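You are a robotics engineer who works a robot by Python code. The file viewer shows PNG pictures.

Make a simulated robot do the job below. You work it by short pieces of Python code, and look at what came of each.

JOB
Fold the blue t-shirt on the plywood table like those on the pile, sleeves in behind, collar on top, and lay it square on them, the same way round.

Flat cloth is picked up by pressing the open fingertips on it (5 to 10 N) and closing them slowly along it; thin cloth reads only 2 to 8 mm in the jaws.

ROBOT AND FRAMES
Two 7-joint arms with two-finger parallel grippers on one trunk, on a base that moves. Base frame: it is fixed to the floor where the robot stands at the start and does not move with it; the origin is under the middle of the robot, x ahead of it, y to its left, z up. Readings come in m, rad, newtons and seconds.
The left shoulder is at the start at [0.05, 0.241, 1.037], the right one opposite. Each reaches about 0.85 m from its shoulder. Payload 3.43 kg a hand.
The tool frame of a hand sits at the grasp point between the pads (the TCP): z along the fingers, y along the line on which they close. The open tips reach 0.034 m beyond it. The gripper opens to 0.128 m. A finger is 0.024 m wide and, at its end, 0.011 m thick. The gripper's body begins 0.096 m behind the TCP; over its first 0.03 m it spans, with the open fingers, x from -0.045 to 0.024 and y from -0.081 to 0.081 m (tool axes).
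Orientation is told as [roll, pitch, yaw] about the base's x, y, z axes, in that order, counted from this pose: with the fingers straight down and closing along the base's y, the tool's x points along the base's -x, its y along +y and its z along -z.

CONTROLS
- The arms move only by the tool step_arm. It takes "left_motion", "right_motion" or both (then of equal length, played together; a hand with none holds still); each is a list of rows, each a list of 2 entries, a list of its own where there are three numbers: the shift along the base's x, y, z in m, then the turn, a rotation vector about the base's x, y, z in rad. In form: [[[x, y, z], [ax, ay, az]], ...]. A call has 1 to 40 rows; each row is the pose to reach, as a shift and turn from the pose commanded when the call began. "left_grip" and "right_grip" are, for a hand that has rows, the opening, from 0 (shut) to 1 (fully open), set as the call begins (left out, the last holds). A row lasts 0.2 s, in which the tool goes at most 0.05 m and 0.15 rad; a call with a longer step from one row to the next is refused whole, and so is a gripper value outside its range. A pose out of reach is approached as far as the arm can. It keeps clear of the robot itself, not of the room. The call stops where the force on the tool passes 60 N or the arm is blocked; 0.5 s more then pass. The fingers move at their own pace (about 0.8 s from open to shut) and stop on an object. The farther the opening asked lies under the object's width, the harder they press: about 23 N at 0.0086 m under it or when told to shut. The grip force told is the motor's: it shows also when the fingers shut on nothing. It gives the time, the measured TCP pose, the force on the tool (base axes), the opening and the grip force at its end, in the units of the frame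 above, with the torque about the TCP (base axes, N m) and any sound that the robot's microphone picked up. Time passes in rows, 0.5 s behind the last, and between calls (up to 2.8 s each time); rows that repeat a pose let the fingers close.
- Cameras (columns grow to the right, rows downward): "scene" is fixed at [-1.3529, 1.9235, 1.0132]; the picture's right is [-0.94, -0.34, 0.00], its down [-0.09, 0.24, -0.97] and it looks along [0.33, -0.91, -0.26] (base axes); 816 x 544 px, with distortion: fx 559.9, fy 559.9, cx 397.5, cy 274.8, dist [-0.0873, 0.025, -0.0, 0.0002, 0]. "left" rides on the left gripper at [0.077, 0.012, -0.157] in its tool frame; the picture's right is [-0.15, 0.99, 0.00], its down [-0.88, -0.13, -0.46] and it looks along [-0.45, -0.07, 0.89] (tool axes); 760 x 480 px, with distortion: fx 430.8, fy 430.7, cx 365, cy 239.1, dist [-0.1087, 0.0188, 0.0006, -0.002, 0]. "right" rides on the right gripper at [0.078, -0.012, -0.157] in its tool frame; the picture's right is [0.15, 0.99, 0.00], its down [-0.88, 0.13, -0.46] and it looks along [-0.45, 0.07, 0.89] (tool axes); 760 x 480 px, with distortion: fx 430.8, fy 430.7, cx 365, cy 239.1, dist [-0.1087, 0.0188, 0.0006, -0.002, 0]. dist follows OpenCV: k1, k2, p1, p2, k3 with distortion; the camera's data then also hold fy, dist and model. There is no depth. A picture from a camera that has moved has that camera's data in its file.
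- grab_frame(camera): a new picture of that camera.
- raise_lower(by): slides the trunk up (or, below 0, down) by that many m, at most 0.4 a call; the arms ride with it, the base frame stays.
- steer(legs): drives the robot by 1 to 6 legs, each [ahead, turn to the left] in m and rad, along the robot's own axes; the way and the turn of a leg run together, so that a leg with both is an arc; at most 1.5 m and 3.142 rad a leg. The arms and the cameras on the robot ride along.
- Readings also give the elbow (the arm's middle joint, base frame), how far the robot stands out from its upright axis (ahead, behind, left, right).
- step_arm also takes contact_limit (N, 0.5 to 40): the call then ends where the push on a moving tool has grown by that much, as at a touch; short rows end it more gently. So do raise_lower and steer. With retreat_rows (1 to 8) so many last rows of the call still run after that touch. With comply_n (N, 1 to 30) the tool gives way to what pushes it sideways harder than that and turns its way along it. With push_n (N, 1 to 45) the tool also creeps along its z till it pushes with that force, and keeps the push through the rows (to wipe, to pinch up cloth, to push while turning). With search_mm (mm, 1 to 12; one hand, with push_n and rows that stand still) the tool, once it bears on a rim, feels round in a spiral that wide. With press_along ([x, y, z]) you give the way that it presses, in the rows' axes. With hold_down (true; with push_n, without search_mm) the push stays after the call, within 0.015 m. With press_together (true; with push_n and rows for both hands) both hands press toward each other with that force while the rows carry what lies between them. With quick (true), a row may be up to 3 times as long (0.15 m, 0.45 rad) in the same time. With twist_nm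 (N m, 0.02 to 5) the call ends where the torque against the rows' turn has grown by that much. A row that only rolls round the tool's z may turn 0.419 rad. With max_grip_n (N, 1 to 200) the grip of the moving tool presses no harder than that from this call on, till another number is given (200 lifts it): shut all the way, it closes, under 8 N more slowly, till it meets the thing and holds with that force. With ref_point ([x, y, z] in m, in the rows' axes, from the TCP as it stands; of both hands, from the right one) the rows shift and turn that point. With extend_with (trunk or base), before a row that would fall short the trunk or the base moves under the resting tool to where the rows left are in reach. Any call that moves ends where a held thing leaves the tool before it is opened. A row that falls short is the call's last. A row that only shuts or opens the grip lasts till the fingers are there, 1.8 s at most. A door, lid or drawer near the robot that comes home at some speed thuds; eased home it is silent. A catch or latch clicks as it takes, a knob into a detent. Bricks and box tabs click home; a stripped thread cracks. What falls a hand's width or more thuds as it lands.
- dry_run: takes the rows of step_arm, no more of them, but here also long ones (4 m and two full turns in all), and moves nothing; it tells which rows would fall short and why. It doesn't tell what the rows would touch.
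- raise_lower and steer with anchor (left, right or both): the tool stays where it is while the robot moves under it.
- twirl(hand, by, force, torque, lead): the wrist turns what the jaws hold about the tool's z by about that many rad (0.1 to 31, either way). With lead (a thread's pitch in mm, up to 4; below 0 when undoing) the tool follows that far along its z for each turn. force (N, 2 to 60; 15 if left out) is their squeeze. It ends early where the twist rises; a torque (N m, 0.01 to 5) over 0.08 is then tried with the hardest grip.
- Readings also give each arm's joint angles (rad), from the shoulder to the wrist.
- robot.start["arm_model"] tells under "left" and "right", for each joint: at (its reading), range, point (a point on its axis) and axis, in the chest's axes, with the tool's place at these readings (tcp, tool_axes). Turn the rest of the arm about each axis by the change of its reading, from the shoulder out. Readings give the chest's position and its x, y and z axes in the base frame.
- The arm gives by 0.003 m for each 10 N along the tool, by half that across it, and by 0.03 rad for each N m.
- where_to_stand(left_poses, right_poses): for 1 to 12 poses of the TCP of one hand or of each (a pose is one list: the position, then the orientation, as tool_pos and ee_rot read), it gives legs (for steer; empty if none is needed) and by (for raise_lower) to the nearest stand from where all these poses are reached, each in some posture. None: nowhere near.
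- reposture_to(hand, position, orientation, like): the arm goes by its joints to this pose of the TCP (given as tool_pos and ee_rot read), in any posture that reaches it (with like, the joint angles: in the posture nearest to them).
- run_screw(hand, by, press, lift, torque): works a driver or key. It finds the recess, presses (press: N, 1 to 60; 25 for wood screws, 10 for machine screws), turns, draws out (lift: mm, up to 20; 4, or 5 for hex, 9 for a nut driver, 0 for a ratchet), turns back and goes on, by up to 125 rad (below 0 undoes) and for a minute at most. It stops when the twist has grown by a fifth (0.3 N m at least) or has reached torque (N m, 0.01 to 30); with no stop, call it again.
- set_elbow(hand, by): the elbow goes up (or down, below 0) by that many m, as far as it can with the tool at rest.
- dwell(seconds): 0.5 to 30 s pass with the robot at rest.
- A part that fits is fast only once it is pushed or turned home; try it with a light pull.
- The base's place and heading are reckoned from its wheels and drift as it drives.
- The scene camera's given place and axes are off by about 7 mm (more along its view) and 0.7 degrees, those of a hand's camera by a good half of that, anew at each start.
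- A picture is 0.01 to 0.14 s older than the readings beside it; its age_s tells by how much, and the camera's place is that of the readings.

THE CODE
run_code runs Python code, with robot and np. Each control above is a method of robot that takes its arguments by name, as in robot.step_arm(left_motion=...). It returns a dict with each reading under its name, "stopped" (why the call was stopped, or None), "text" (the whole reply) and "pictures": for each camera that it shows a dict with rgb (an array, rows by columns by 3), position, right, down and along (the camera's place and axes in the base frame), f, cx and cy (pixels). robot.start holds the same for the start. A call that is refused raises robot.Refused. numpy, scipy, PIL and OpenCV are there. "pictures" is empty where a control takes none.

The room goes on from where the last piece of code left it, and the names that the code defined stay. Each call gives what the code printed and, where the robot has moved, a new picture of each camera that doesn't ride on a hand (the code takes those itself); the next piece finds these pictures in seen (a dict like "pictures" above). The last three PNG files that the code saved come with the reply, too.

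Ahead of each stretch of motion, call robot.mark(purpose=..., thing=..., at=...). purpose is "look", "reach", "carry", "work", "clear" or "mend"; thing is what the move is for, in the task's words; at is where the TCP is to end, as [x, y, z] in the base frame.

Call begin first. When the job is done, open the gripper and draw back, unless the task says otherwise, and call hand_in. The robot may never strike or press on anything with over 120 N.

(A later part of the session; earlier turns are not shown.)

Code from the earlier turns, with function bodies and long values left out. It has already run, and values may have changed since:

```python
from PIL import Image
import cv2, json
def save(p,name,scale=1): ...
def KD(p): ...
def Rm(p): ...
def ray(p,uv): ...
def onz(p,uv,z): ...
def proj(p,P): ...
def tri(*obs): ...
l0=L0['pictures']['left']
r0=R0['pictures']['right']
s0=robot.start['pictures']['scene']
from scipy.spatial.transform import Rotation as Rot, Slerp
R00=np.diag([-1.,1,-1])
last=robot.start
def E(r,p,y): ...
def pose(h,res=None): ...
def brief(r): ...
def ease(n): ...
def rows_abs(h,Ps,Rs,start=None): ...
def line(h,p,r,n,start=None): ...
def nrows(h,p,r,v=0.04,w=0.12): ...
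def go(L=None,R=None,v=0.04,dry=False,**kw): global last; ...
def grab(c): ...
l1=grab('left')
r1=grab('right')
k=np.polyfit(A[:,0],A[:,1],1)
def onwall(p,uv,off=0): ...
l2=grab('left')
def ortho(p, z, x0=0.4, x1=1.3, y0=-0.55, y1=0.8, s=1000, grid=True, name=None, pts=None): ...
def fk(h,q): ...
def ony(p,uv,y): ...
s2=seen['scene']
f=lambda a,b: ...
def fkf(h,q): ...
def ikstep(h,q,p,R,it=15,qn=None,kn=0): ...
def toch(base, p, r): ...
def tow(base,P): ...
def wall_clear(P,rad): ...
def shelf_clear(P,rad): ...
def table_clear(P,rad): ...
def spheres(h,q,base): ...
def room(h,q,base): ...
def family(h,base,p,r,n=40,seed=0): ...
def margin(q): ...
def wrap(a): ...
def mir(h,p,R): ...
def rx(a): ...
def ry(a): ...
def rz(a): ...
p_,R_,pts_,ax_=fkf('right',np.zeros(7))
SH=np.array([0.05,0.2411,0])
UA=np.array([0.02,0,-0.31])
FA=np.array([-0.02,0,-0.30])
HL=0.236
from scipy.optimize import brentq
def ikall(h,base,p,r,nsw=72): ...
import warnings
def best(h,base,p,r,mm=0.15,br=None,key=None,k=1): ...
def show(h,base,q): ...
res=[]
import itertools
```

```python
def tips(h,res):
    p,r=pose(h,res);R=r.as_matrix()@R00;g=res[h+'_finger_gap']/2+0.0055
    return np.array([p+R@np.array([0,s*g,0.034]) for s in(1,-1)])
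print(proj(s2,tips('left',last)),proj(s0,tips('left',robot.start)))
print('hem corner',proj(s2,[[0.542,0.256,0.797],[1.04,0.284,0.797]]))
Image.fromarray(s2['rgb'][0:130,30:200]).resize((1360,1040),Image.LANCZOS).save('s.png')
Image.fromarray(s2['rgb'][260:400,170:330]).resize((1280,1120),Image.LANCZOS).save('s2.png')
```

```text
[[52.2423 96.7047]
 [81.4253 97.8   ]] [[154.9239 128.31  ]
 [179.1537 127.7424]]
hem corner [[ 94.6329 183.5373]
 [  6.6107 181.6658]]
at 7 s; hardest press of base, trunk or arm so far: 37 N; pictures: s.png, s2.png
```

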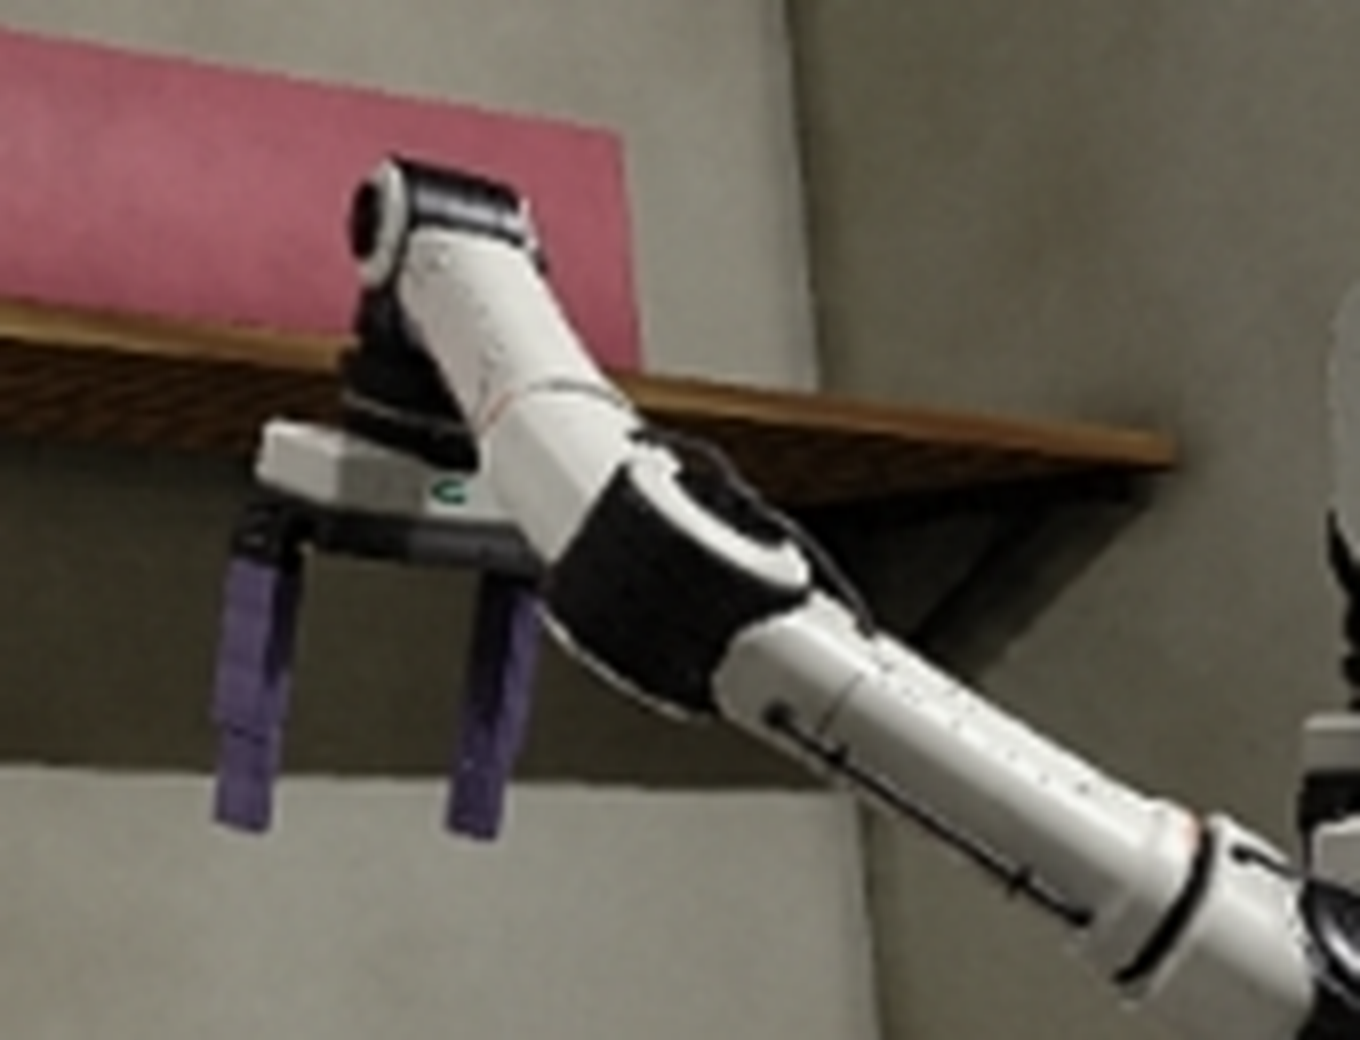

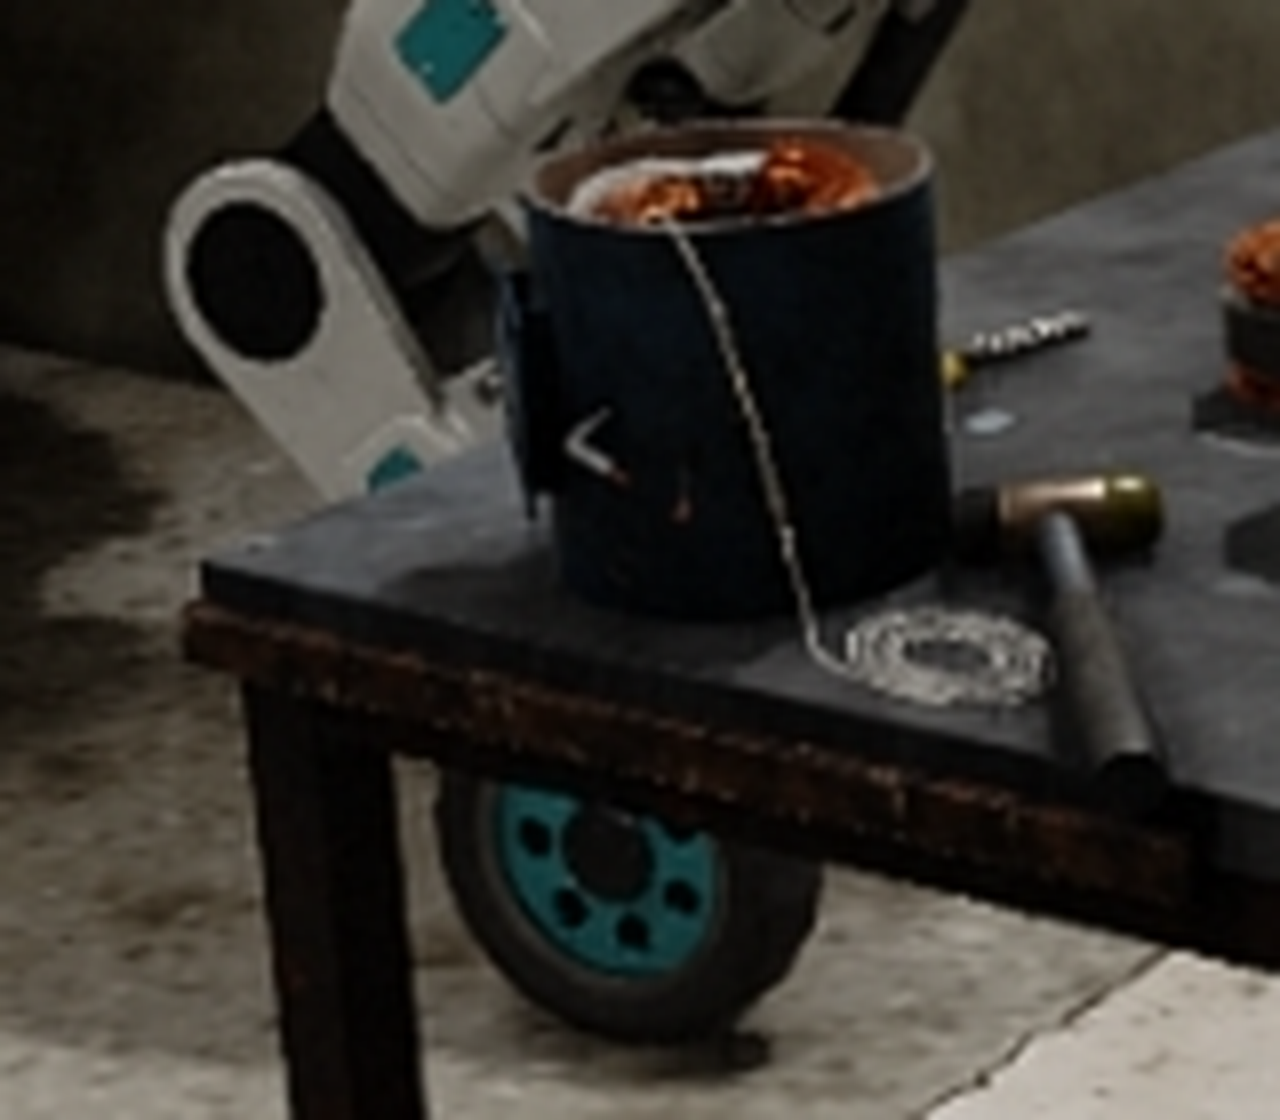

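```python
from scipy.optimize import least_squares
Pk=np.vstack([tips('left',last),tips('left',robot.start)[:1]])
uvk=np.array([[30+242/8-.5,829/8-.5],[30+471/8-.5,834/8-.5],[805/5-.5,670/5-.5]])
def adj(p,rv):
    R=Rot.from_rotvec(rv).as_matrix();q=dict(p)
    for k_ in('right','down','along'):q[k_]=R@np.array(p[k_])
    return q
sol=least_squares(lambda rv:np.r_[(proj(adj(s2,rv),Pk)-uvk).ravel(),rv*60],np.zeros(3));SRV=sol.x;print(SRV,sol.fun)
sa=adj(s2,SRV)
print('wheel bottom',onz(sa,[[170+640/8,260+1043/8]],0),'hub',onz(sa,[[170+608/8,260+848/8]],0.1),onz(sa,[[170+608/8,260+848/8]],0.11))
for y in (0.2,0.24): print(y,'knee front',ony(sa,[f(318,1025)],y),'hip',ony(sa,[f(518,843)],y),'plate front',ony(sa,[f(458,765)],y))
for y in (0.0,0.05,0.1,0.13): print(y,'waist',ony(sa,[f(372,562),f(374,660),f(500,675),f(330,510)],y))
print('wall',onz(sa,[[680,402],[816,424],[160,300]],0), k[1]+k[0]*np.array([-1.7,-2.1,1.07]))
print('shelf',onwall(sa,[[30+1178/8,465/8],[30+1178/8,435/8],[132,48],[144,171],[30+930/8,665/8]],0.0))
for o in(0,0.05,0.08):print('rail',o,onwall(sa,[[360,86],[349,85],[243,89],[290,146]],o))
```

```text
[-0.0047 -0.0078  0.0087] [-0.3938 -0.2604 -0.1565  0.0422  0.5706  0.2078 -0.283  -0.47    0.5219]
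wheel bottom [[-0.0814  0.2161  0.    ]] hub [[-0.0651  0.2064  0.1   ]] [[-0.0792  0.2252  0.11  ]]
0.2 knee front [[0.181  0.2    0.3793]] hip [[-0.1163  0.2     0.6116]] plate front [[-0.046   0.2     0.6926]]
0.24 knee front [[0.1454 0.24   0.394 ]] hip [[-0.145  0.24   0.621]] plate front [[-0.0763  0.24    0.7001]]
0.0 waist [[0.2088 0.     0.8949]
 [0.2176 0.     0.7782]
 [0.0361 0.     0.7649]
 [0.2652 0.     0.9561]]
0.05 waist [[ 0.1682  0.05    0.8979]
 [ 0.1768  0.05    0.7843]
 [-0.      0.05    0.7714]
 [ 0.2231  0.05    0.9576]]
0.1 waist [[ 0.1276  0.1     0.901 ]
 [ 0.136   0.1     0.7904]
 [-0.0361  0.1     0.7778]
 [ 0.181   0.1     0.9591]]
0.13 waist [[ 0.1033  0.13    0.9029]
 [ 0.1115  0.13    0.7941]
 [-0.0578  0.13    0.7817]
 [ 0.1558  0.13    0.96  ]]
wall [[-1.7055 -0.2428  0.    ]
 [-2.1625 -0.207   0.    ]
 [ 1.1775 -0.6372  0.    ]] [-0.2171 -0.158  -0.6262]
shelf [[ 0.831  -0.5909  1.4012]
 [ 0.8287 -0.5905  1.4202]
 [ 1.1978 -0.645   1.4862]
 [ 1.1977 -0.645   0.7933]
 [ 1.1017 -0.6308  1.2879]]
rail 0 [[-0.3107 -0.4223  1.199 ]
 [-0.2538 -0.4307  1.2058]
 [ 0.3729 -0.5232  1.2174]
 [ 0.0919 -0.4817  0.9376]]
rail 0.05 [[-0.3345 -0.3688  1.1947]
 [-0.2789 -0.377   1.2014]
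 [ 0.3335 -0.4674  1.2128]
 [ 0.0589 -0.4268  0.9394]]
rail 0.08 [[-0.3488 -0.3366  1.1922]
 [-0.2939 -0.3447  1.1987]
 [ 0.3099 -0.4339  1.21  ]
 [ 0.0391 -0.3939  0.9404]]
at 7 s; hardest press of base, trunk or arm so far: 37 N; pictures: none, as the robot has not moved
```

```python
robot.mark(purpose='reach',thing='near side of the blue t-shirt (stand clear of the wall)',at=[0.43,-0.03,1.21])
last=robot.steer(legs=[[0.03,0.8],[0.12,0],[0.03,-0.82]]);brief(last)
if last['stopped'] is None:
    last=robot.raise_lower(by=0.16);brief(last)
l3=grab('left');r3=grab('right')
save(l3,'l.png',1.6);save(r3,'r.png',1.6)
```

```text
t 12.3 stopped None
  left [0.6507 0.454  1.16  ] [ 0.    -0.33   0.073] F [2.3, 0.0, -0.5] gap 0.1281 gf 0.0 elb [0.352, 0.554, 1.211]
  right [ 0.4319 -0.0362  1.0464] [-0.002 -0.009 -0.026] F [1.7, -1.4, 0.5] gap 0.1281 gf 0.0 elb [0.424, -0.303, 1.145]
   trunk travel left (down, up): [-0.209, 0.192] | robot x, y, heading: [0.1415, 0.1081, -0.025] | stands out: [0.53, 0.28, 0.52, 0.47] | chest position: [0.142, 0.1074, 1.0373] | hardest press of base, trunk or arm so far: 37 N | stops so far: 1
t 14.8 stopped None
  left [0.6511 0.4534 1.3194] [ 0.    -0.33   0.072] F [-0.3, 0.8, 0.3] gap 0.1281 gf 0.1 elb [0.352, 0.554, 1.371]
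  right [ 0.432  -0.0369  1.2057] [-0.002 -0.009 -0.026] F [0.1, -1.2, 0.3] gap 0.1281 gf 0.1 elb [0.424, -0.303, 1.304]
   trunk travel left (down, up): [-0.369, 0.032] | robot x, y, heading: [0.1416, 0.1081, -0.027] | stands out: [0.53, 0.28, 0.52, 0.47] | chest position: [0.1422, 0.1072, 1.1974] | hardest press of base, trunk or arm so far: 37 N | stops so far: 1
at 15 s; hardest press of base, trunk or arm so far: 37 N; pictures: scene, l.png, r.png
```

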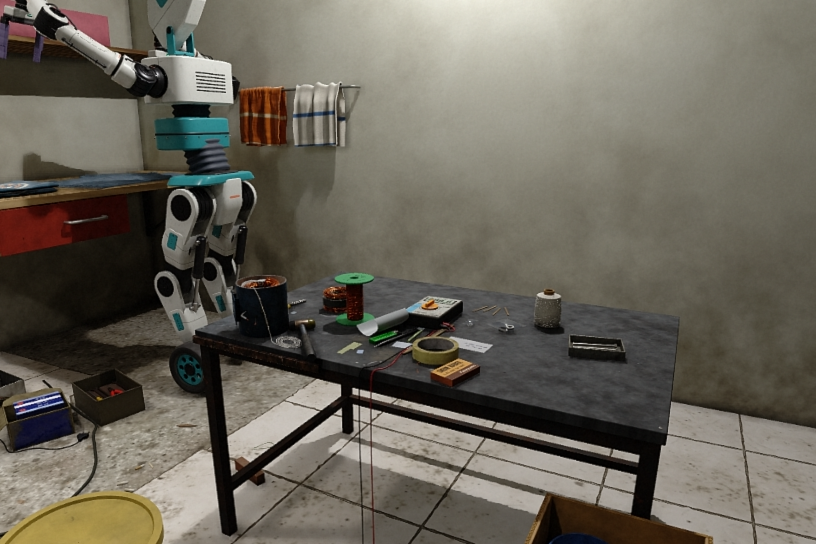

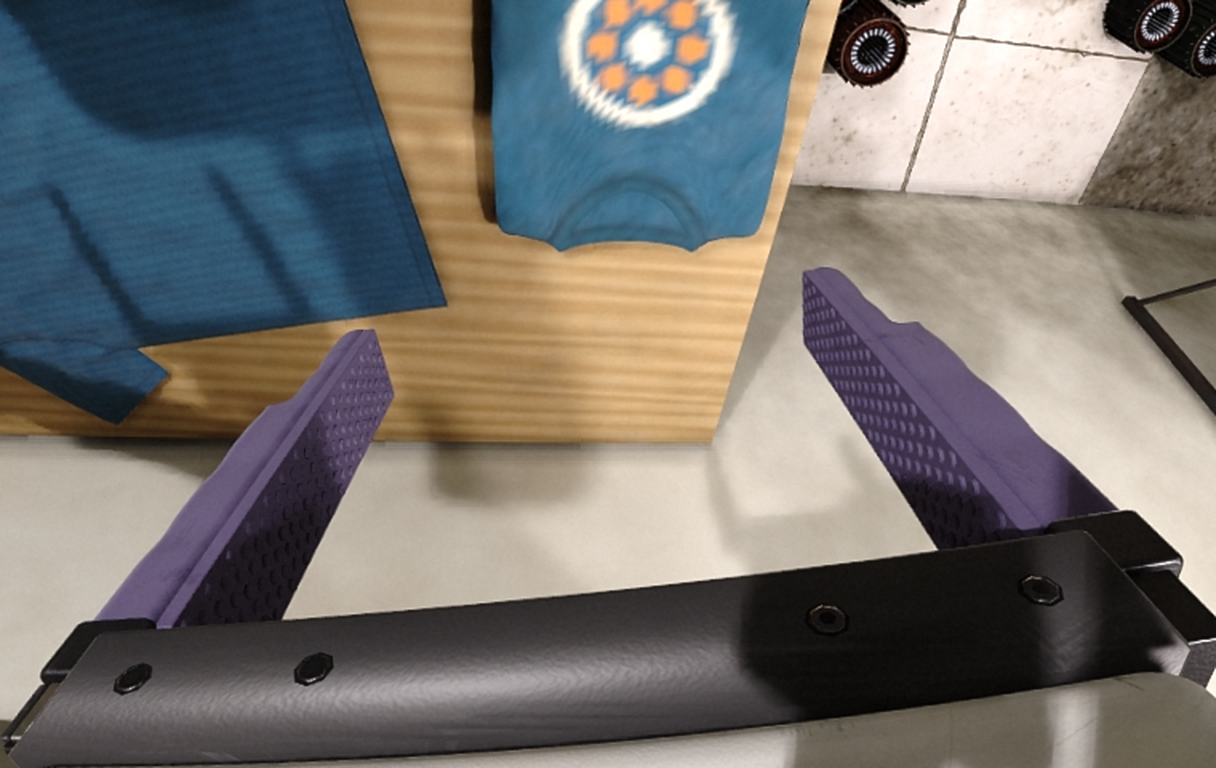

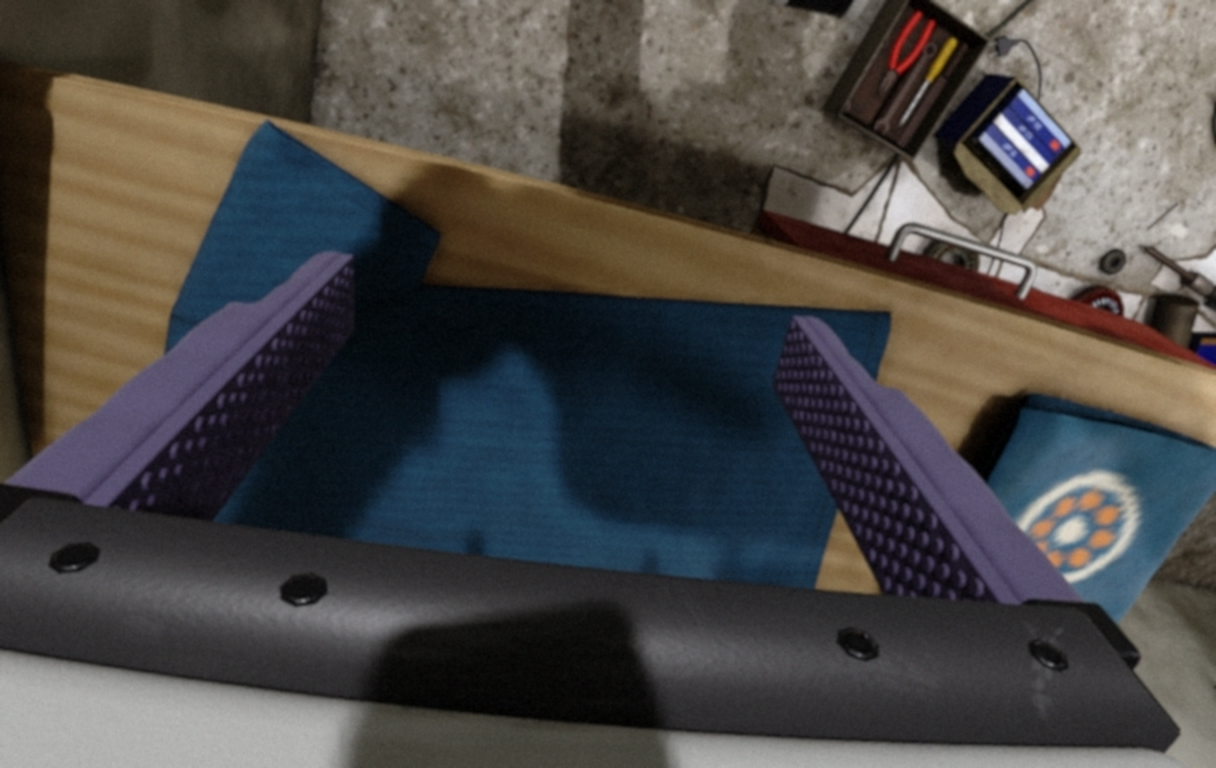

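```python
from scipy.ndimage import map_coordinates,gaussian_filter
def chan(p):
    a=np.asarray(p['rgb']).astype(float);return (a[...,0]-a[...,2])/(a.sum(-1)+30)
def edgepts(p,a,b,w=5,n=14,t0=0.2,t1=0.95):
    I=np.asarray(p['rgb']).astype(float);I=I[...,0]-0.6*I[...,2]
    a=np.array(a,float);b=np.array(b,float);d=(b-a)/np.linalg.norm(b-a);nn=np.array([-d[1],d[0]]);out=[]
    s=np.arange(-w,w+.01,0.1)
    for t in np.linspace(t0,t1,n):
        c=a+(b-a)*t;v=0
        for o in(-1,0,1):
            Q=c+o*d+s[:,None]*nn;v=v+map_coordinates(I,[Q[:,1],Q[:,0]],order=1,mode='nearest')
        lo,hi=v[:12].mean(),v[-12:].mean();fr=np.clip((v-lo)/(hi-lo),0,1)
        out.append(c+nn*(w-fr.sum()*0.1))
    return np.array(out)
def corner(p,c,a,b,sc=1):
    c,a,b=[(np.array(x,float)+.5)/sc-.5 for x in(c,a,b)];Ls=[]
    for e in(a,b):
        Q=edgepts(p,c,e);m=Q.mean(0);d=np.linalg.svd(Q-m)[2][0];Ls.append((m,d))
    t=np.linalg.solve(np.c_[Ls[0][1],-Ls[1][1]],Ls[1][0]-Ls[0][0]);X=Ls[0][0]+t[0]*Ls[0][1]
    return X
OBS=[ # name,cam,pic,epoch,uv
('A','left',l0,0,corner(l0,[806,467],[740,478],[808,520],1.5)),
('A','left',l1,0,corner(l1,[816,454],[750,465],[820,530],1.6)),
('A','left',l2,0,corner(l2,[461,60],[380,72],[482,140],1.8)),
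('A','right',r3,1,corner(r3,[890,312],[835,310],[881,365],1.6)),
('B','left',l2,0,corner(l2,[590,543],[520,549],[572,470],1.8)),
('B','left',l3,1,corner(l3,[447,305],[380,315],[427,240],1.6)),
('C','left',l0,0,corner(l0,[108,439],[170,456],[102,520],1.5)),
('C','left',l1,0,corner(l1,[80,424],[170,451],[76,510],1.6)),
('C','right',r0,0,corner(r0,[303,389],[370,428],[262,445],1.5)),
('C','right',r3,1,corner(r3,[268,121],[340,168],[228,185],1.6)),
('D','right',r1,0,corner(r1,[521,492],[460,453],[500,534],1.6)),
('D','right',r3,1,corner(r3,[441,234],[385,197],[423,279],1.6)),
('E','right',r1,0,corner(r1,[497,539],[518,497],[570,543],1.6)),
('E','right',r3,1,corner(r3,[421,283],[439,239],[490,287],1.6)),
('F','left',l3,1,corner(l3,[120,424],[60,392],[160,383],1.6)),
('G','left',l3,1,corner(l3,[168,374],[128,415],[140,350],1.6)),
]
def blob(p,c,r=14):
    a=np.asarray(p['rgb']).astype(float);m=((a[...,0]>0.8*a[...,2])&(a[...,2]>0.6*a[...,0])).astype(np.uint8)
    n,lab=cv2.connectedComponents(m);L=lab[int(c[1]),int(c[0])];yy,xx=np.nonzero(lab==L);return np.array([xx.mean(),yy.mean()]),len(xx)
for p,c_,cam,ep in((l2,np.array([865,325])/1.8,'left',0),(l3,np.array([648,47])/1.6,'left',1),(r3,np.array([1072,530])/1.6,'right',1)):
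    b=blob(p,c_);print(b,c_);OBS.append(('P',cam,p,ep,b[0]))
for o in OBS: print(o[0],o[1],o[4].round(1),onz(o[2],o[4],0.797 if o[0]!='P' else 0.835))
Image.fromarray(np.hstack([l3['rgb'][140:280,180:290],l3['rgb'][140:280,470:580]])).resize((1540,980),Image.LANCZOS).save('l.png')
Image.fromarray(np.hstack([r3['rgb'][140:280,150:260],r3['rgb'][140:280,460:570]])).resize((1540,980),Image.LANCZOS).save('r.png')
for h,p in(('left',l3),('right',r3)):
    pp,r=pose(h);R=r.as_matrix()@R00
    print(h,[proj(p,pp+R@np.array([sx*0.012,sy*0.064,0.034]))[0].round(1) for sy in(-1,1) for sx in(1,-1)])
```

```text
(array([479.3052, 180.3506]), 462) [480.5556 180.5556]
(array([403.8137,  27.8735]), 569) [405.     29.375]
(array([349.959 , 387.1395]), 117070) [670.   331.25]
A left [538.9 310.1] [[0.5412 0.2574 0.797 ]]
A left [510.7 282.1] [[0.541  0.2572 0.797 ]]
A left [255.8  32.3] [[0.5402 0.2559 0.797 ]]
A right [558.8 194.5] [[0.54   0.2543 0.797 ]]
B left [328.2 301.1] [[1.0373 0.2853 0.797 ]]
B left [279.5 190.6] [[1.0397 0.2878 0.797 ]]
C left [ 68.6 289.8] [[ 0.4339 -0.2866  0.797 ]]
C left [ 46.2 262.4] [[ 0.4347 -0.2861  0.797 ]]
C right [199.8 256.7] [[ 0.4397 -0.2948  0.797 ]]
C right [164.6  72.8] [[ 0.4393 -0.2953  0.797 ]]
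D right [326.5 307.3] [[ 0.5197 -0.1488  0.797 ]]
D right [276.3 145.6] [[ 0.5198 -0.1485  0.797 ]]
E right [307.9 336.4] [[ 0.5668 -0.1667  0.797 ]]
E right [263.  176.1] [[ 0.5652 -0.1656  0.797 ]]
F left [ 72.7 266. ] [[ 1.2019 -0.2333  0.797 ]]
G left [106.6 232.5] [[ 1.1082 -0.099   0.797 ]]
P left [479.3 180.4] [[0.7368 0.5195 0.835 ]]
P left [403.8  27.9] [[0.7419 0.5241 0.835 ]]
P right [350.  387.1] [[ 0.9124 -0.0069  0.835 ]]
left [array([229.3, 199.4]), array([242.7, 243.3]), array([498.6, 161.7]), array([499.2, 209.1])]
right [array([233.9, 161.5]), array([233.1, 208.9]), array([502.4, 199.3]), array([489., 243.])]
at 15 s; hardest press of base, trunk or arm so far: 37 N; pictures: l.png, r.png
```

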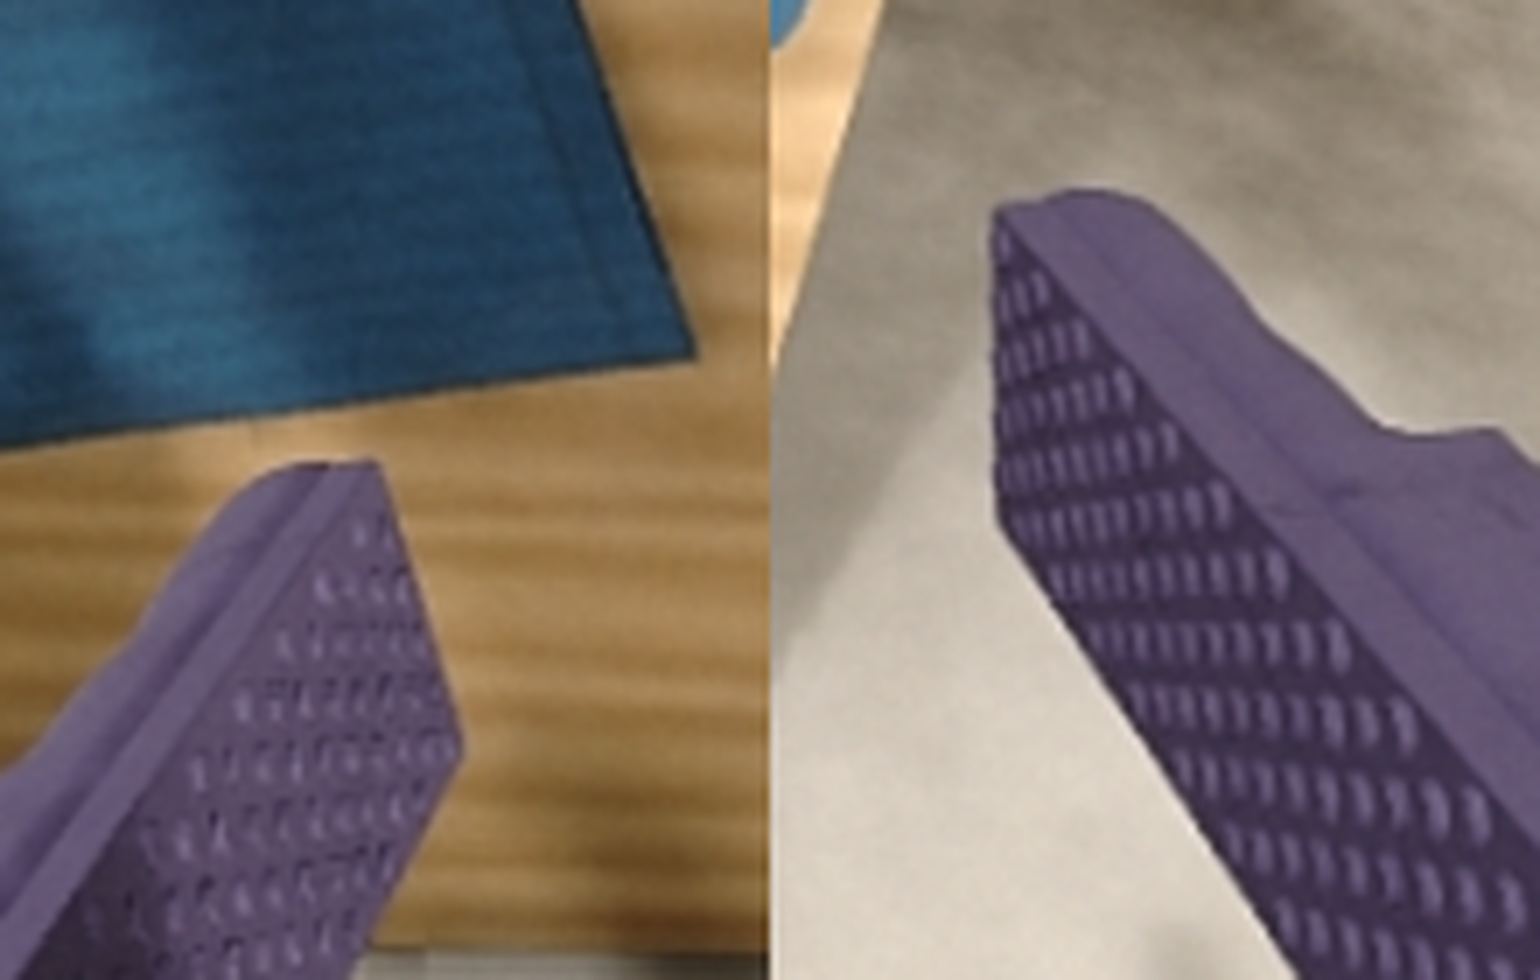

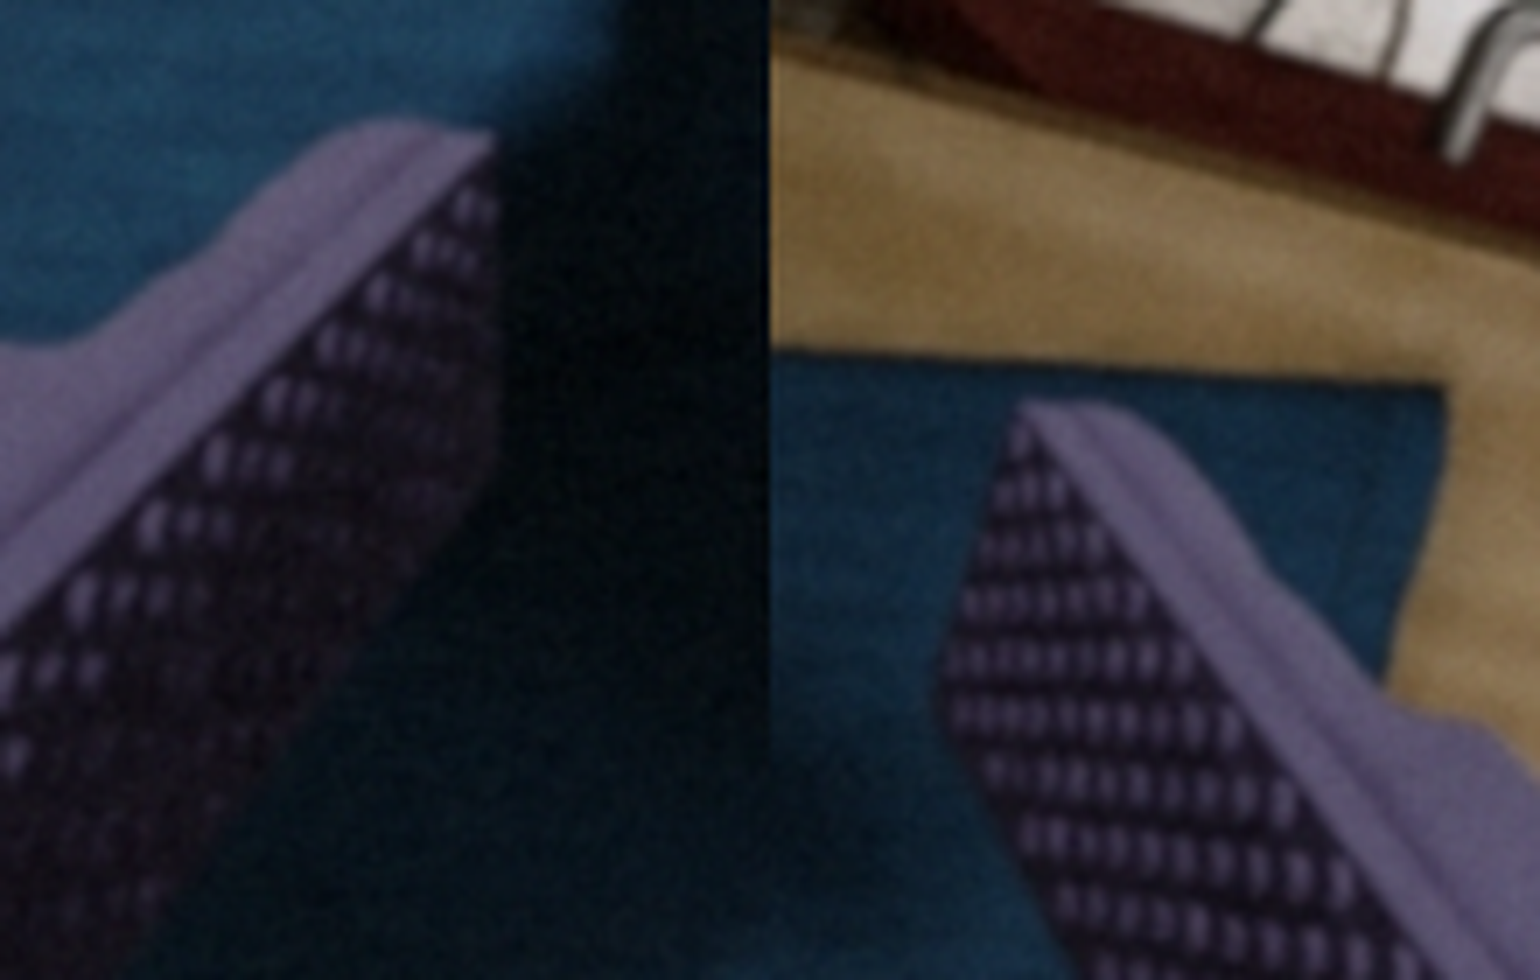

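```python
OBS=[o for o in OBS if not(o[0]=='P' and o[1]=='right')]+[('P','right',r3,1,(np.array([1072,530])+.5)/1.6-.5)]
TIP={'left':[[233.4,205.4],[245.9,246.6],[501.9,169.5],[501.9,213.8]],'right':[[220.5,158.5],[220.5,206.6],[495.5,196.9],[482.4,239.5]]}
RES3=last
def fix(p,x):
    R=Rm(p);q=dict(p);q['position']=np.array(p['position'])+R@x[:3];R2=R@Rot.from_rotvec(x[3:]).as_matrix()
    q['right'],q['down'],q['along']=R2.T;return q
names=sorted(set(o[0] for o in OBS))
def resid(x):
    cam={'left':x[:6],'right':x[6:12]};od=x[12:15];zt,zp,fw=x[15:18];out=[]
    XY=dict(zip(names,x[18:].reshape(-1,2)))
    for n,c_,p,ep,uv in OBS:
        P=np.r_[XY[n],zp if n=='P' else zt]
        if ep==0: P=rz(od[2])@P+[od[0],od[1],0]
        out+=list((proj(fix(p,cam[c_]),P)[0]-uv)/1.2)
    for h,p in(('left',l3),('right',r3)):
        pp,r=pose(h,RES3);R=r.as_matrix()@R00
        P=[pp+R@np.array([sx*fw,sy*0.064,0.034]) for sy in(-1,1) for sx in(1,-1)]
        out+=list((proj(fix(p,cam[h]),P)-TIP[h]).ravel()/0.7)
    pr=np.array([.003]*3+[.005]*3)
    return np.r_[out,x[:6]/pr,x[6:12]/pr,od/[.003,.003,.005]]
x0=np.r_[np.zeros(15),0.797,0.835,0.012,np.ravel([onz(*[(o[2],o[4]) for o in OBS if o[0]==n][0],0.8)[0][:2] for n in names])]
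sol=least_squares(resid,x0,x_scale=0.01);x=sol.x;cov=np.linalg.inv(sol.jac.T@sol.jac);sd=np.sqrt(np.diag(cov))
print(x[:6],x[6:12],x[12:18],sd[15:17]);print(np.round(sol.fun,1))
CAL={'left':x[:6].copy(),'right':x[6:12].copy()};PTS=dict(zip(names,x[18:].reshape(-1,2)));print(PTS)
ZT=x[15];ZP=x[16]
def grab(c): return fix(robot.grab_frame(camera=c)['pictures'][c],CAL[c])
l3c=fix(l3,CAL['left']);r3c=fix(r3,CAL['right']);l2c=fix(l2,CAL['left'])
a=np.array(ortho(l3c,ZT,grid=False)).astype(int);b=np.array(ortho(r3c,ZT,grid=False)).astype(int)
ortho(l3c,ZT,name='o1.png');ortho(r3c,ZT,name='o2.png');ortho(l2c,ZP,x0=0.55,x1=1.0,y0=0.3,y1=0.75,s=2400,name='o3.png')
```

```text
[-0.0015 -0.0034 -0.0009 -0.0044 -0.0001 -0.004 ] [0.0041 0.0019 0.0046 0.0045 0.0024 0.0047] [-0.0023 -0.001  -0.0017  0.7994  0.8251  0.0115] [0.002  0.0043]
[-0.3  0.4 -0.2  0.4  0.6 -0.7 -0.1 -0.1 -0.1  0.3  0.1 -0.2  0.4  1.1
 -0.2  0.5 -0.1 -1.   0.3 -0.5  0.2  0.1 -0.3 -0.   0.4 -0.3 -0.5  0.3
 -0.   0.  -0.  -0.  -0.2 -0.1  0.3 -0.3 -0.1  0.4  0.  -0.4  0.2  0.3
 -0.3 -0.6 -0.   0.3  0.1  1.2  0.1 -0.9 -0.3 -0.4  0.4  0.4 -0.5 -1.1
 -0.3 -0.9 -0.  -0.8  1.4  0.6  1.5  0.9  0.5  0.9 -0.8 -0.3 -0.3]
{'A': array([0.5394, 0.2571]), 'B': array([1.0379, 0.2866]), 'C': array([ 0.4371, -0.2853]), 'D': array([ 0.5179, -0.1416]), 'E': array([ 0.5632, -0.1589]), 'F': array([ 1.2042, -0.2359]), 'G': array([ 1.1093, -0.1009]), 'P': array([0.7439, 0.5228])}
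at 15 s; hardest press of base, trunk or arm so far: 37 N; pictures: o1.png, o2.png, o3.png
```

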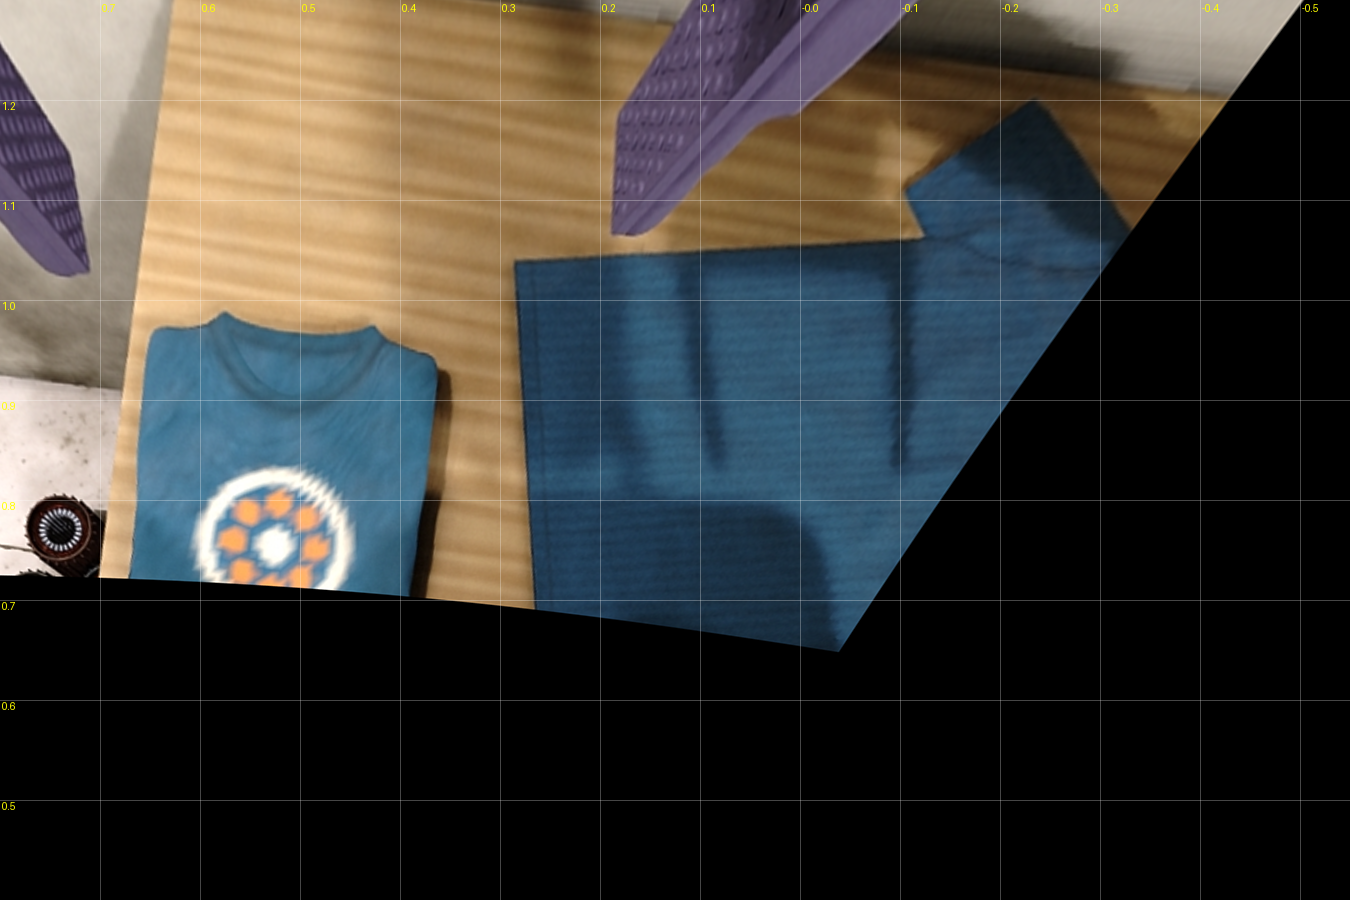

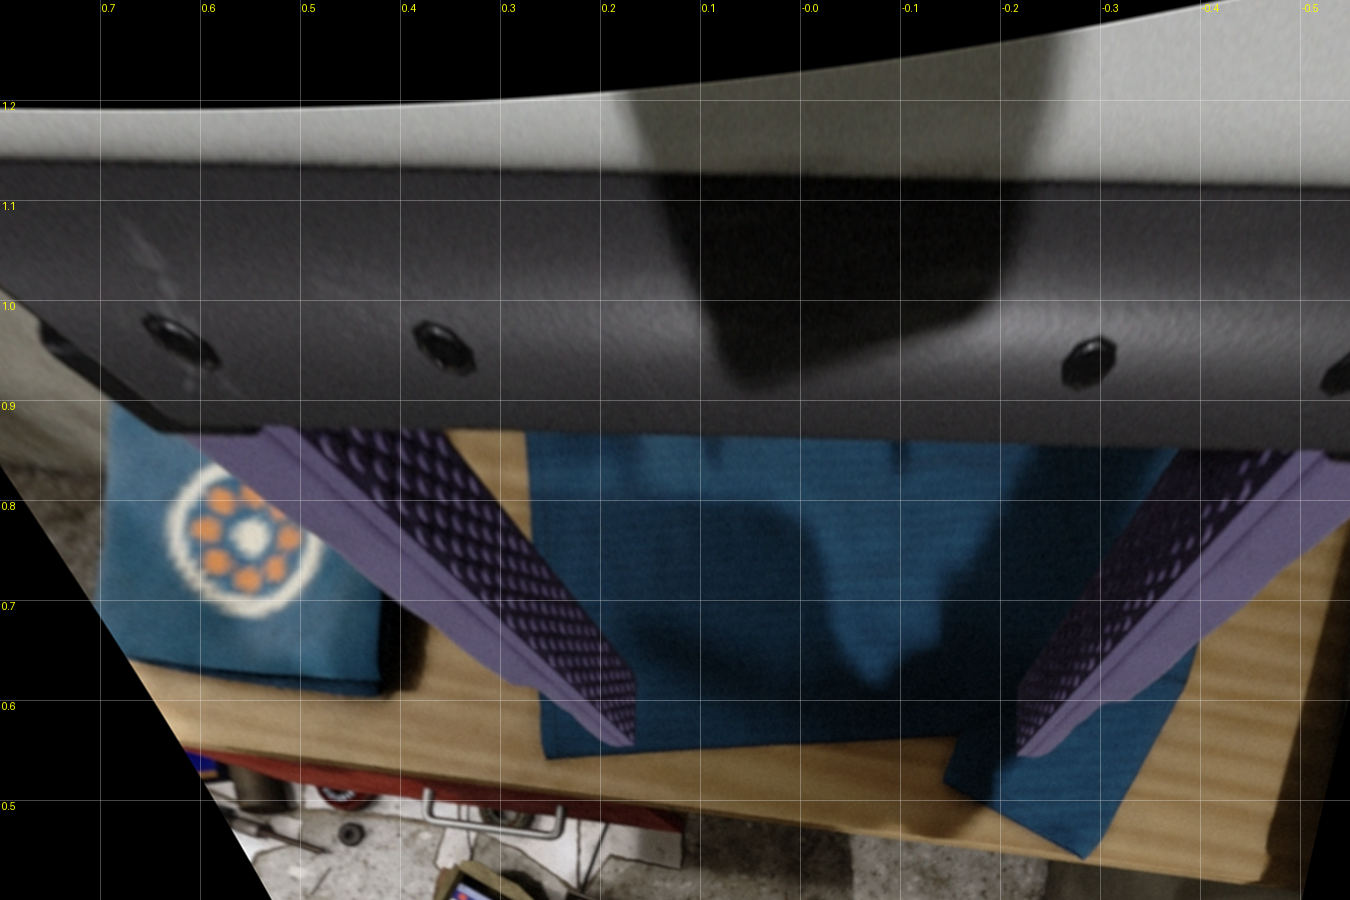

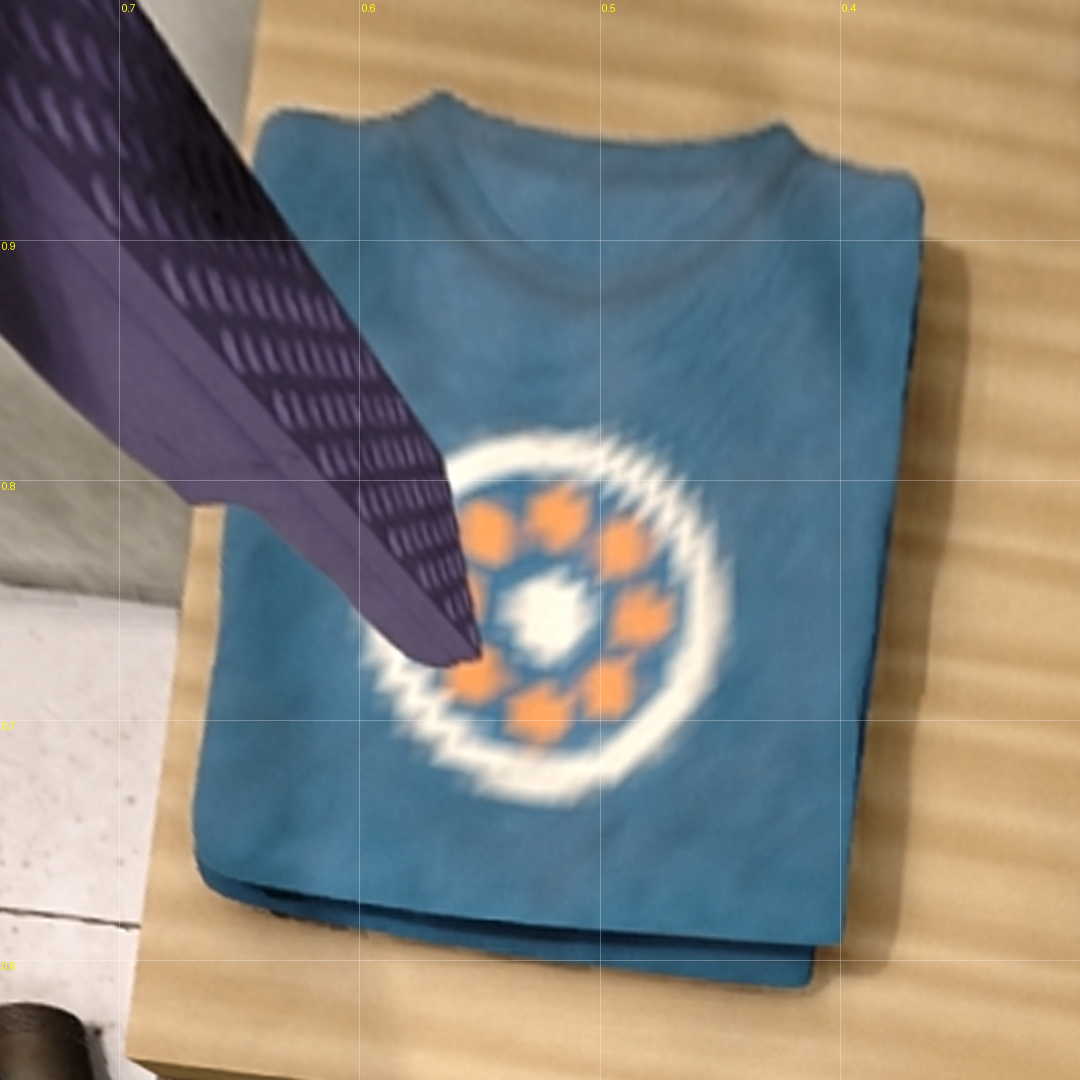

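```python
s3=adj(seen['scene'],SRV)
Image.fromarray(s3['rgb'][90:400,110:290]).resize((810,1395),Image.LANCZOS).save('s.png')
for y in (0.26,0.30): print(y,ony(s3,[[154,283],[162.5,240],[166,205],[167.5,182],[156,130]],y)-[0.1416,0.108,0])
print('table edge',onz(r3c,np.array([[70,73],[560,186],[900,280],[1200,365]])/1.6,ZT-0.002))
print('handle',tri((r3c,np.array([905,226])/1.6),(fix(l1,CAL['left']),np.array([870,313])/1.6)),tri((r3c,np.array([1032,266])/1.6),(fix(l1,CAL['left']),np.array([1012,317])/1.6)))
print('wall at table',onz(r3c,np.array([[52,90],[45,440],[2,250],[25,470]])/1.6,ZT), onz(l3c,np.array([[0,437],[400,442],[712,442]])/1.6,ZT))
print(last['left_joint angles'],last['right_joint angles'])
```

```text
0.26 [[0.1706 0.152  0.4244]
 [0.1006 0.152  0.6048]
 [0.0646 0.152  0.743 ]
 [0.0461 0.152  0.8306]
 [0.0778 0.152  1.0227]]
0.3 [[0.1305 0.192  0.4386]
 [0.0623 0.192  0.6146]
 [0.0271 0.192  0.7495]
 [0.009  0.192  0.835 ]
 [0.04   0.192  1.0225]]
table edge [[ 0.4159 -0.4452  0.7974]
 [ 0.469  -0.0481  0.7974]
 [ 0.5113  0.2546  0.7974]
 [ 0.5522  0.6     0.7974]]
handle (array([0.4994, 0.3362, 0.6436]), [0.0129, 0.0129]) (array([0.5085, 0.4616, 0.6805]), [0.0014, 0.0014])
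wall at table [[ 0.4297 -0.4618  0.7994]
 [ 0.772  -0.5464  0.7994]
 [ 0.5704 -0.539   0.7994]
 [ 0.8139 -0.5805  0.7994]] [[ 1.2098 -0.4347  0.7994]
 [ 1.2847  0.1649  0.7994]
 [ 1.3394  0.6232  0.7994]]
[2.456, 0.81, -1.812, 1.236, -1.297, 1.869, -2.634] [1.95, 0.606, -1.094, 2.016, -0.942, 2.011, -1.51]
at 15 s; hardest press of base, trunk or arm so far: 37 N; pictures: s.png
```

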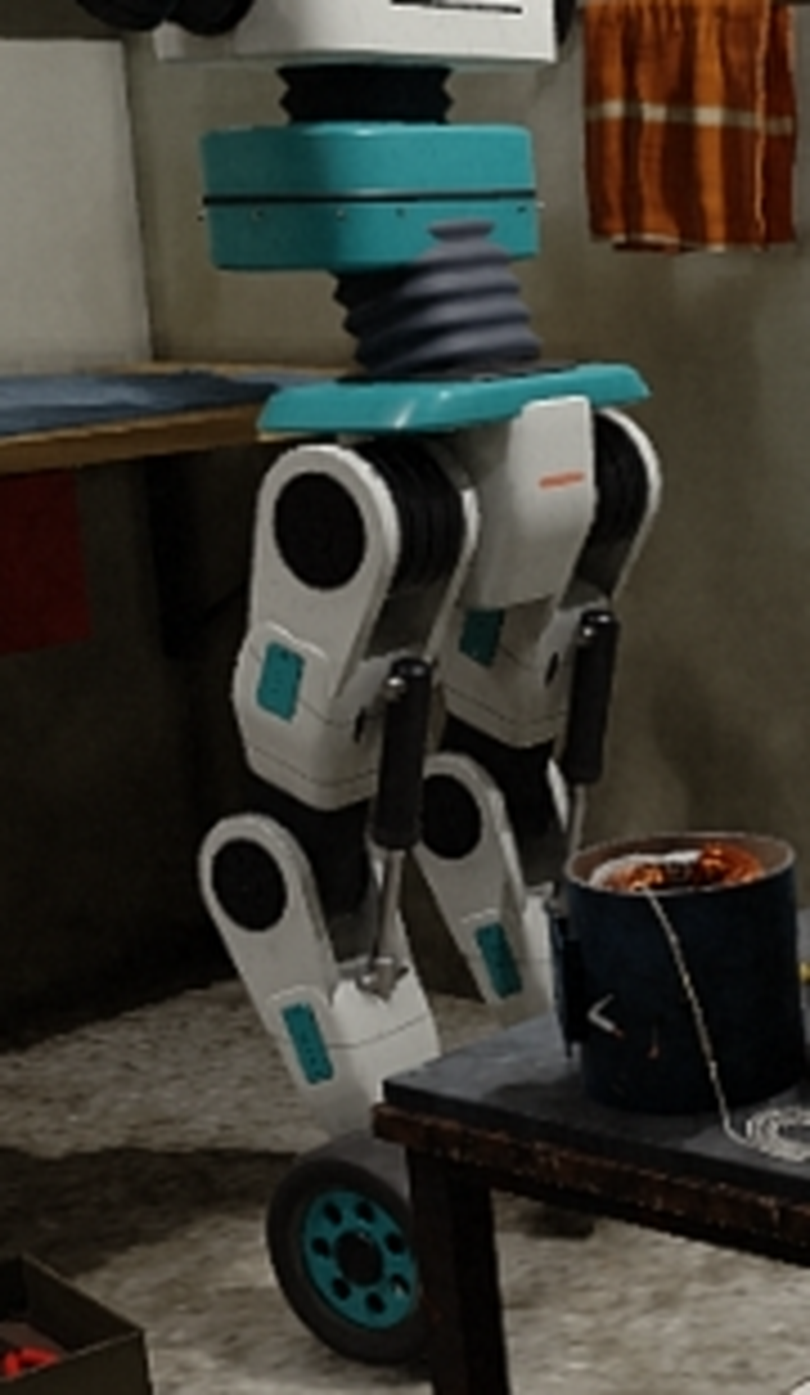

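```python
def wall_clear(P,rad):
    d=(P[1]-(-0.468-0.1477*P[0]))/1.011
    dx=max(0,P[0]-0.42);dz=max(0,P[2]-1.22,0.93-P[2])
    return min(d-rad,np.sqrt(max(d-0.078,0)**2+dx**2+dz**2)-rad)
def shelf_clear(P,rad):
    u=0.989*P[0]-0.146*P[1]
    return np.hypot(max(0,0.87-u),max(0,1.38-P[2]))-rad
def table_clear(P,rad):
    return np.hypot(max(0,0.476+0.131*P[1]-P[0]),max(0,P[2]-0.80))-rad
def curbase(r=None):
    r=r or last;c=r['chest position'];return (c[0],c[1],r['robot x, y, heading'][2],c[2])
TH=np.arctan2(*(PTS['B']-PTS['A'])[::-1]);HC=(PTS['A']+PTS['B'])/2
ES=np.array([np.cos(TH),np.sin(TH)]);EL=np.array([np.sin(TH),-np.cos(TH)])
def SL(s,l,z): return np.r_[HC+s*ES+l*EL,z]
def toSL(P): P=np.atleast_2d(P)[:,:2]-HC;return np.c_[P@ES,P@EL]
def ori(yaw,tilt,roll=0): return Rot.from_euler('z',yaw)*Rot.from_euler('y',-tilt)*Rot.from_euler('x',roll)
def tcp(tip,r): return np.array(tip)-0.034*(r.as_matrix()@R00)[:,2]
def tipof(h,res=None):
    p,r=pose(h,res);return p+0.034*(r.as_matrix()@R00)[:,2]
def simpath(h,q,base,Ps,Rs,verbose=0):
    out=[]
    for p,r in zip(Ps,Rs):
        pc,Rc=toch(base,p,r);q,e,pts=ikstep(h,q,pc,Rc);out.append((q,e,margin(q),*room(h,q,base),tow(base,pts[3])))
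    a=np.array([o[1:6] for o in out])
    print(h,'maxerr %.4f minmargin %.2f wall %.3f shelf %.3f table %.3f'%(a[:,0].max(),*a[:,1:].min(0)))
    if verbose:
        for o in out[::verbose]+[out[-1]]: print('    ',o[0].round(2),np.round(o[1:6],3),o[6].round(2))
    return [o[0] for o in out]
def arc(s0,s1,l0,l1,z0,z1,H,t0,t1,t2,yaw,n,pw=1.0):
    # fingertip path over a fold: from (s0,l0,z0) to (s1,l1,z1), apex H above the table
    Ps=[];Rs=[]
    for u in ease(n):
        a=np.pi*u;f=(1-np.cos(a))/2*0.5+u*0.5
        z=z0+(z1-z0)*u+(ZT+H-(z0+z1)/2)*np.sin(a)**pw
        t=t0*(1-u)*(1-2*u)+4*t1*u*(1-u)+t2*u*(2*u-1)
        r=ori(yaw,t);Ps.append(tcp(SL(s0+(s1-s0)*f,l0+(l1-l0)*f,z),r));Rs.append(r)
    return Ps,Rs
base=curbase();print(base,TH,HC)
rR=ori(TH,0.4);pR=tcp(SL(-0.345,0.52,ZT+0.03),rR)
PR,RR=arc(-0.345,0.06,0.50,0.50,ZT,ZT+0.02,0.17,0.4,0.55,0.55,TH,20)
for q in sorted(ikall('right',base,pR,rR,nsw=24),key=lambda q:(q[5]>0,q[1])):
    if margin(q)>0.12 and q[1]<1.3 and abs(q[2])<1.8:
        show('right',base,q);simpath('right',q,base,PR,RR)
```

```text
(0.1422, 0.1072, -0.027, 1.1974) 0.05910170058305258 [0.7886 0.2718]
at 15 s; hardest press of base, trunk or arm so far: 37 N; pictures: none, as the robot has not moved
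```

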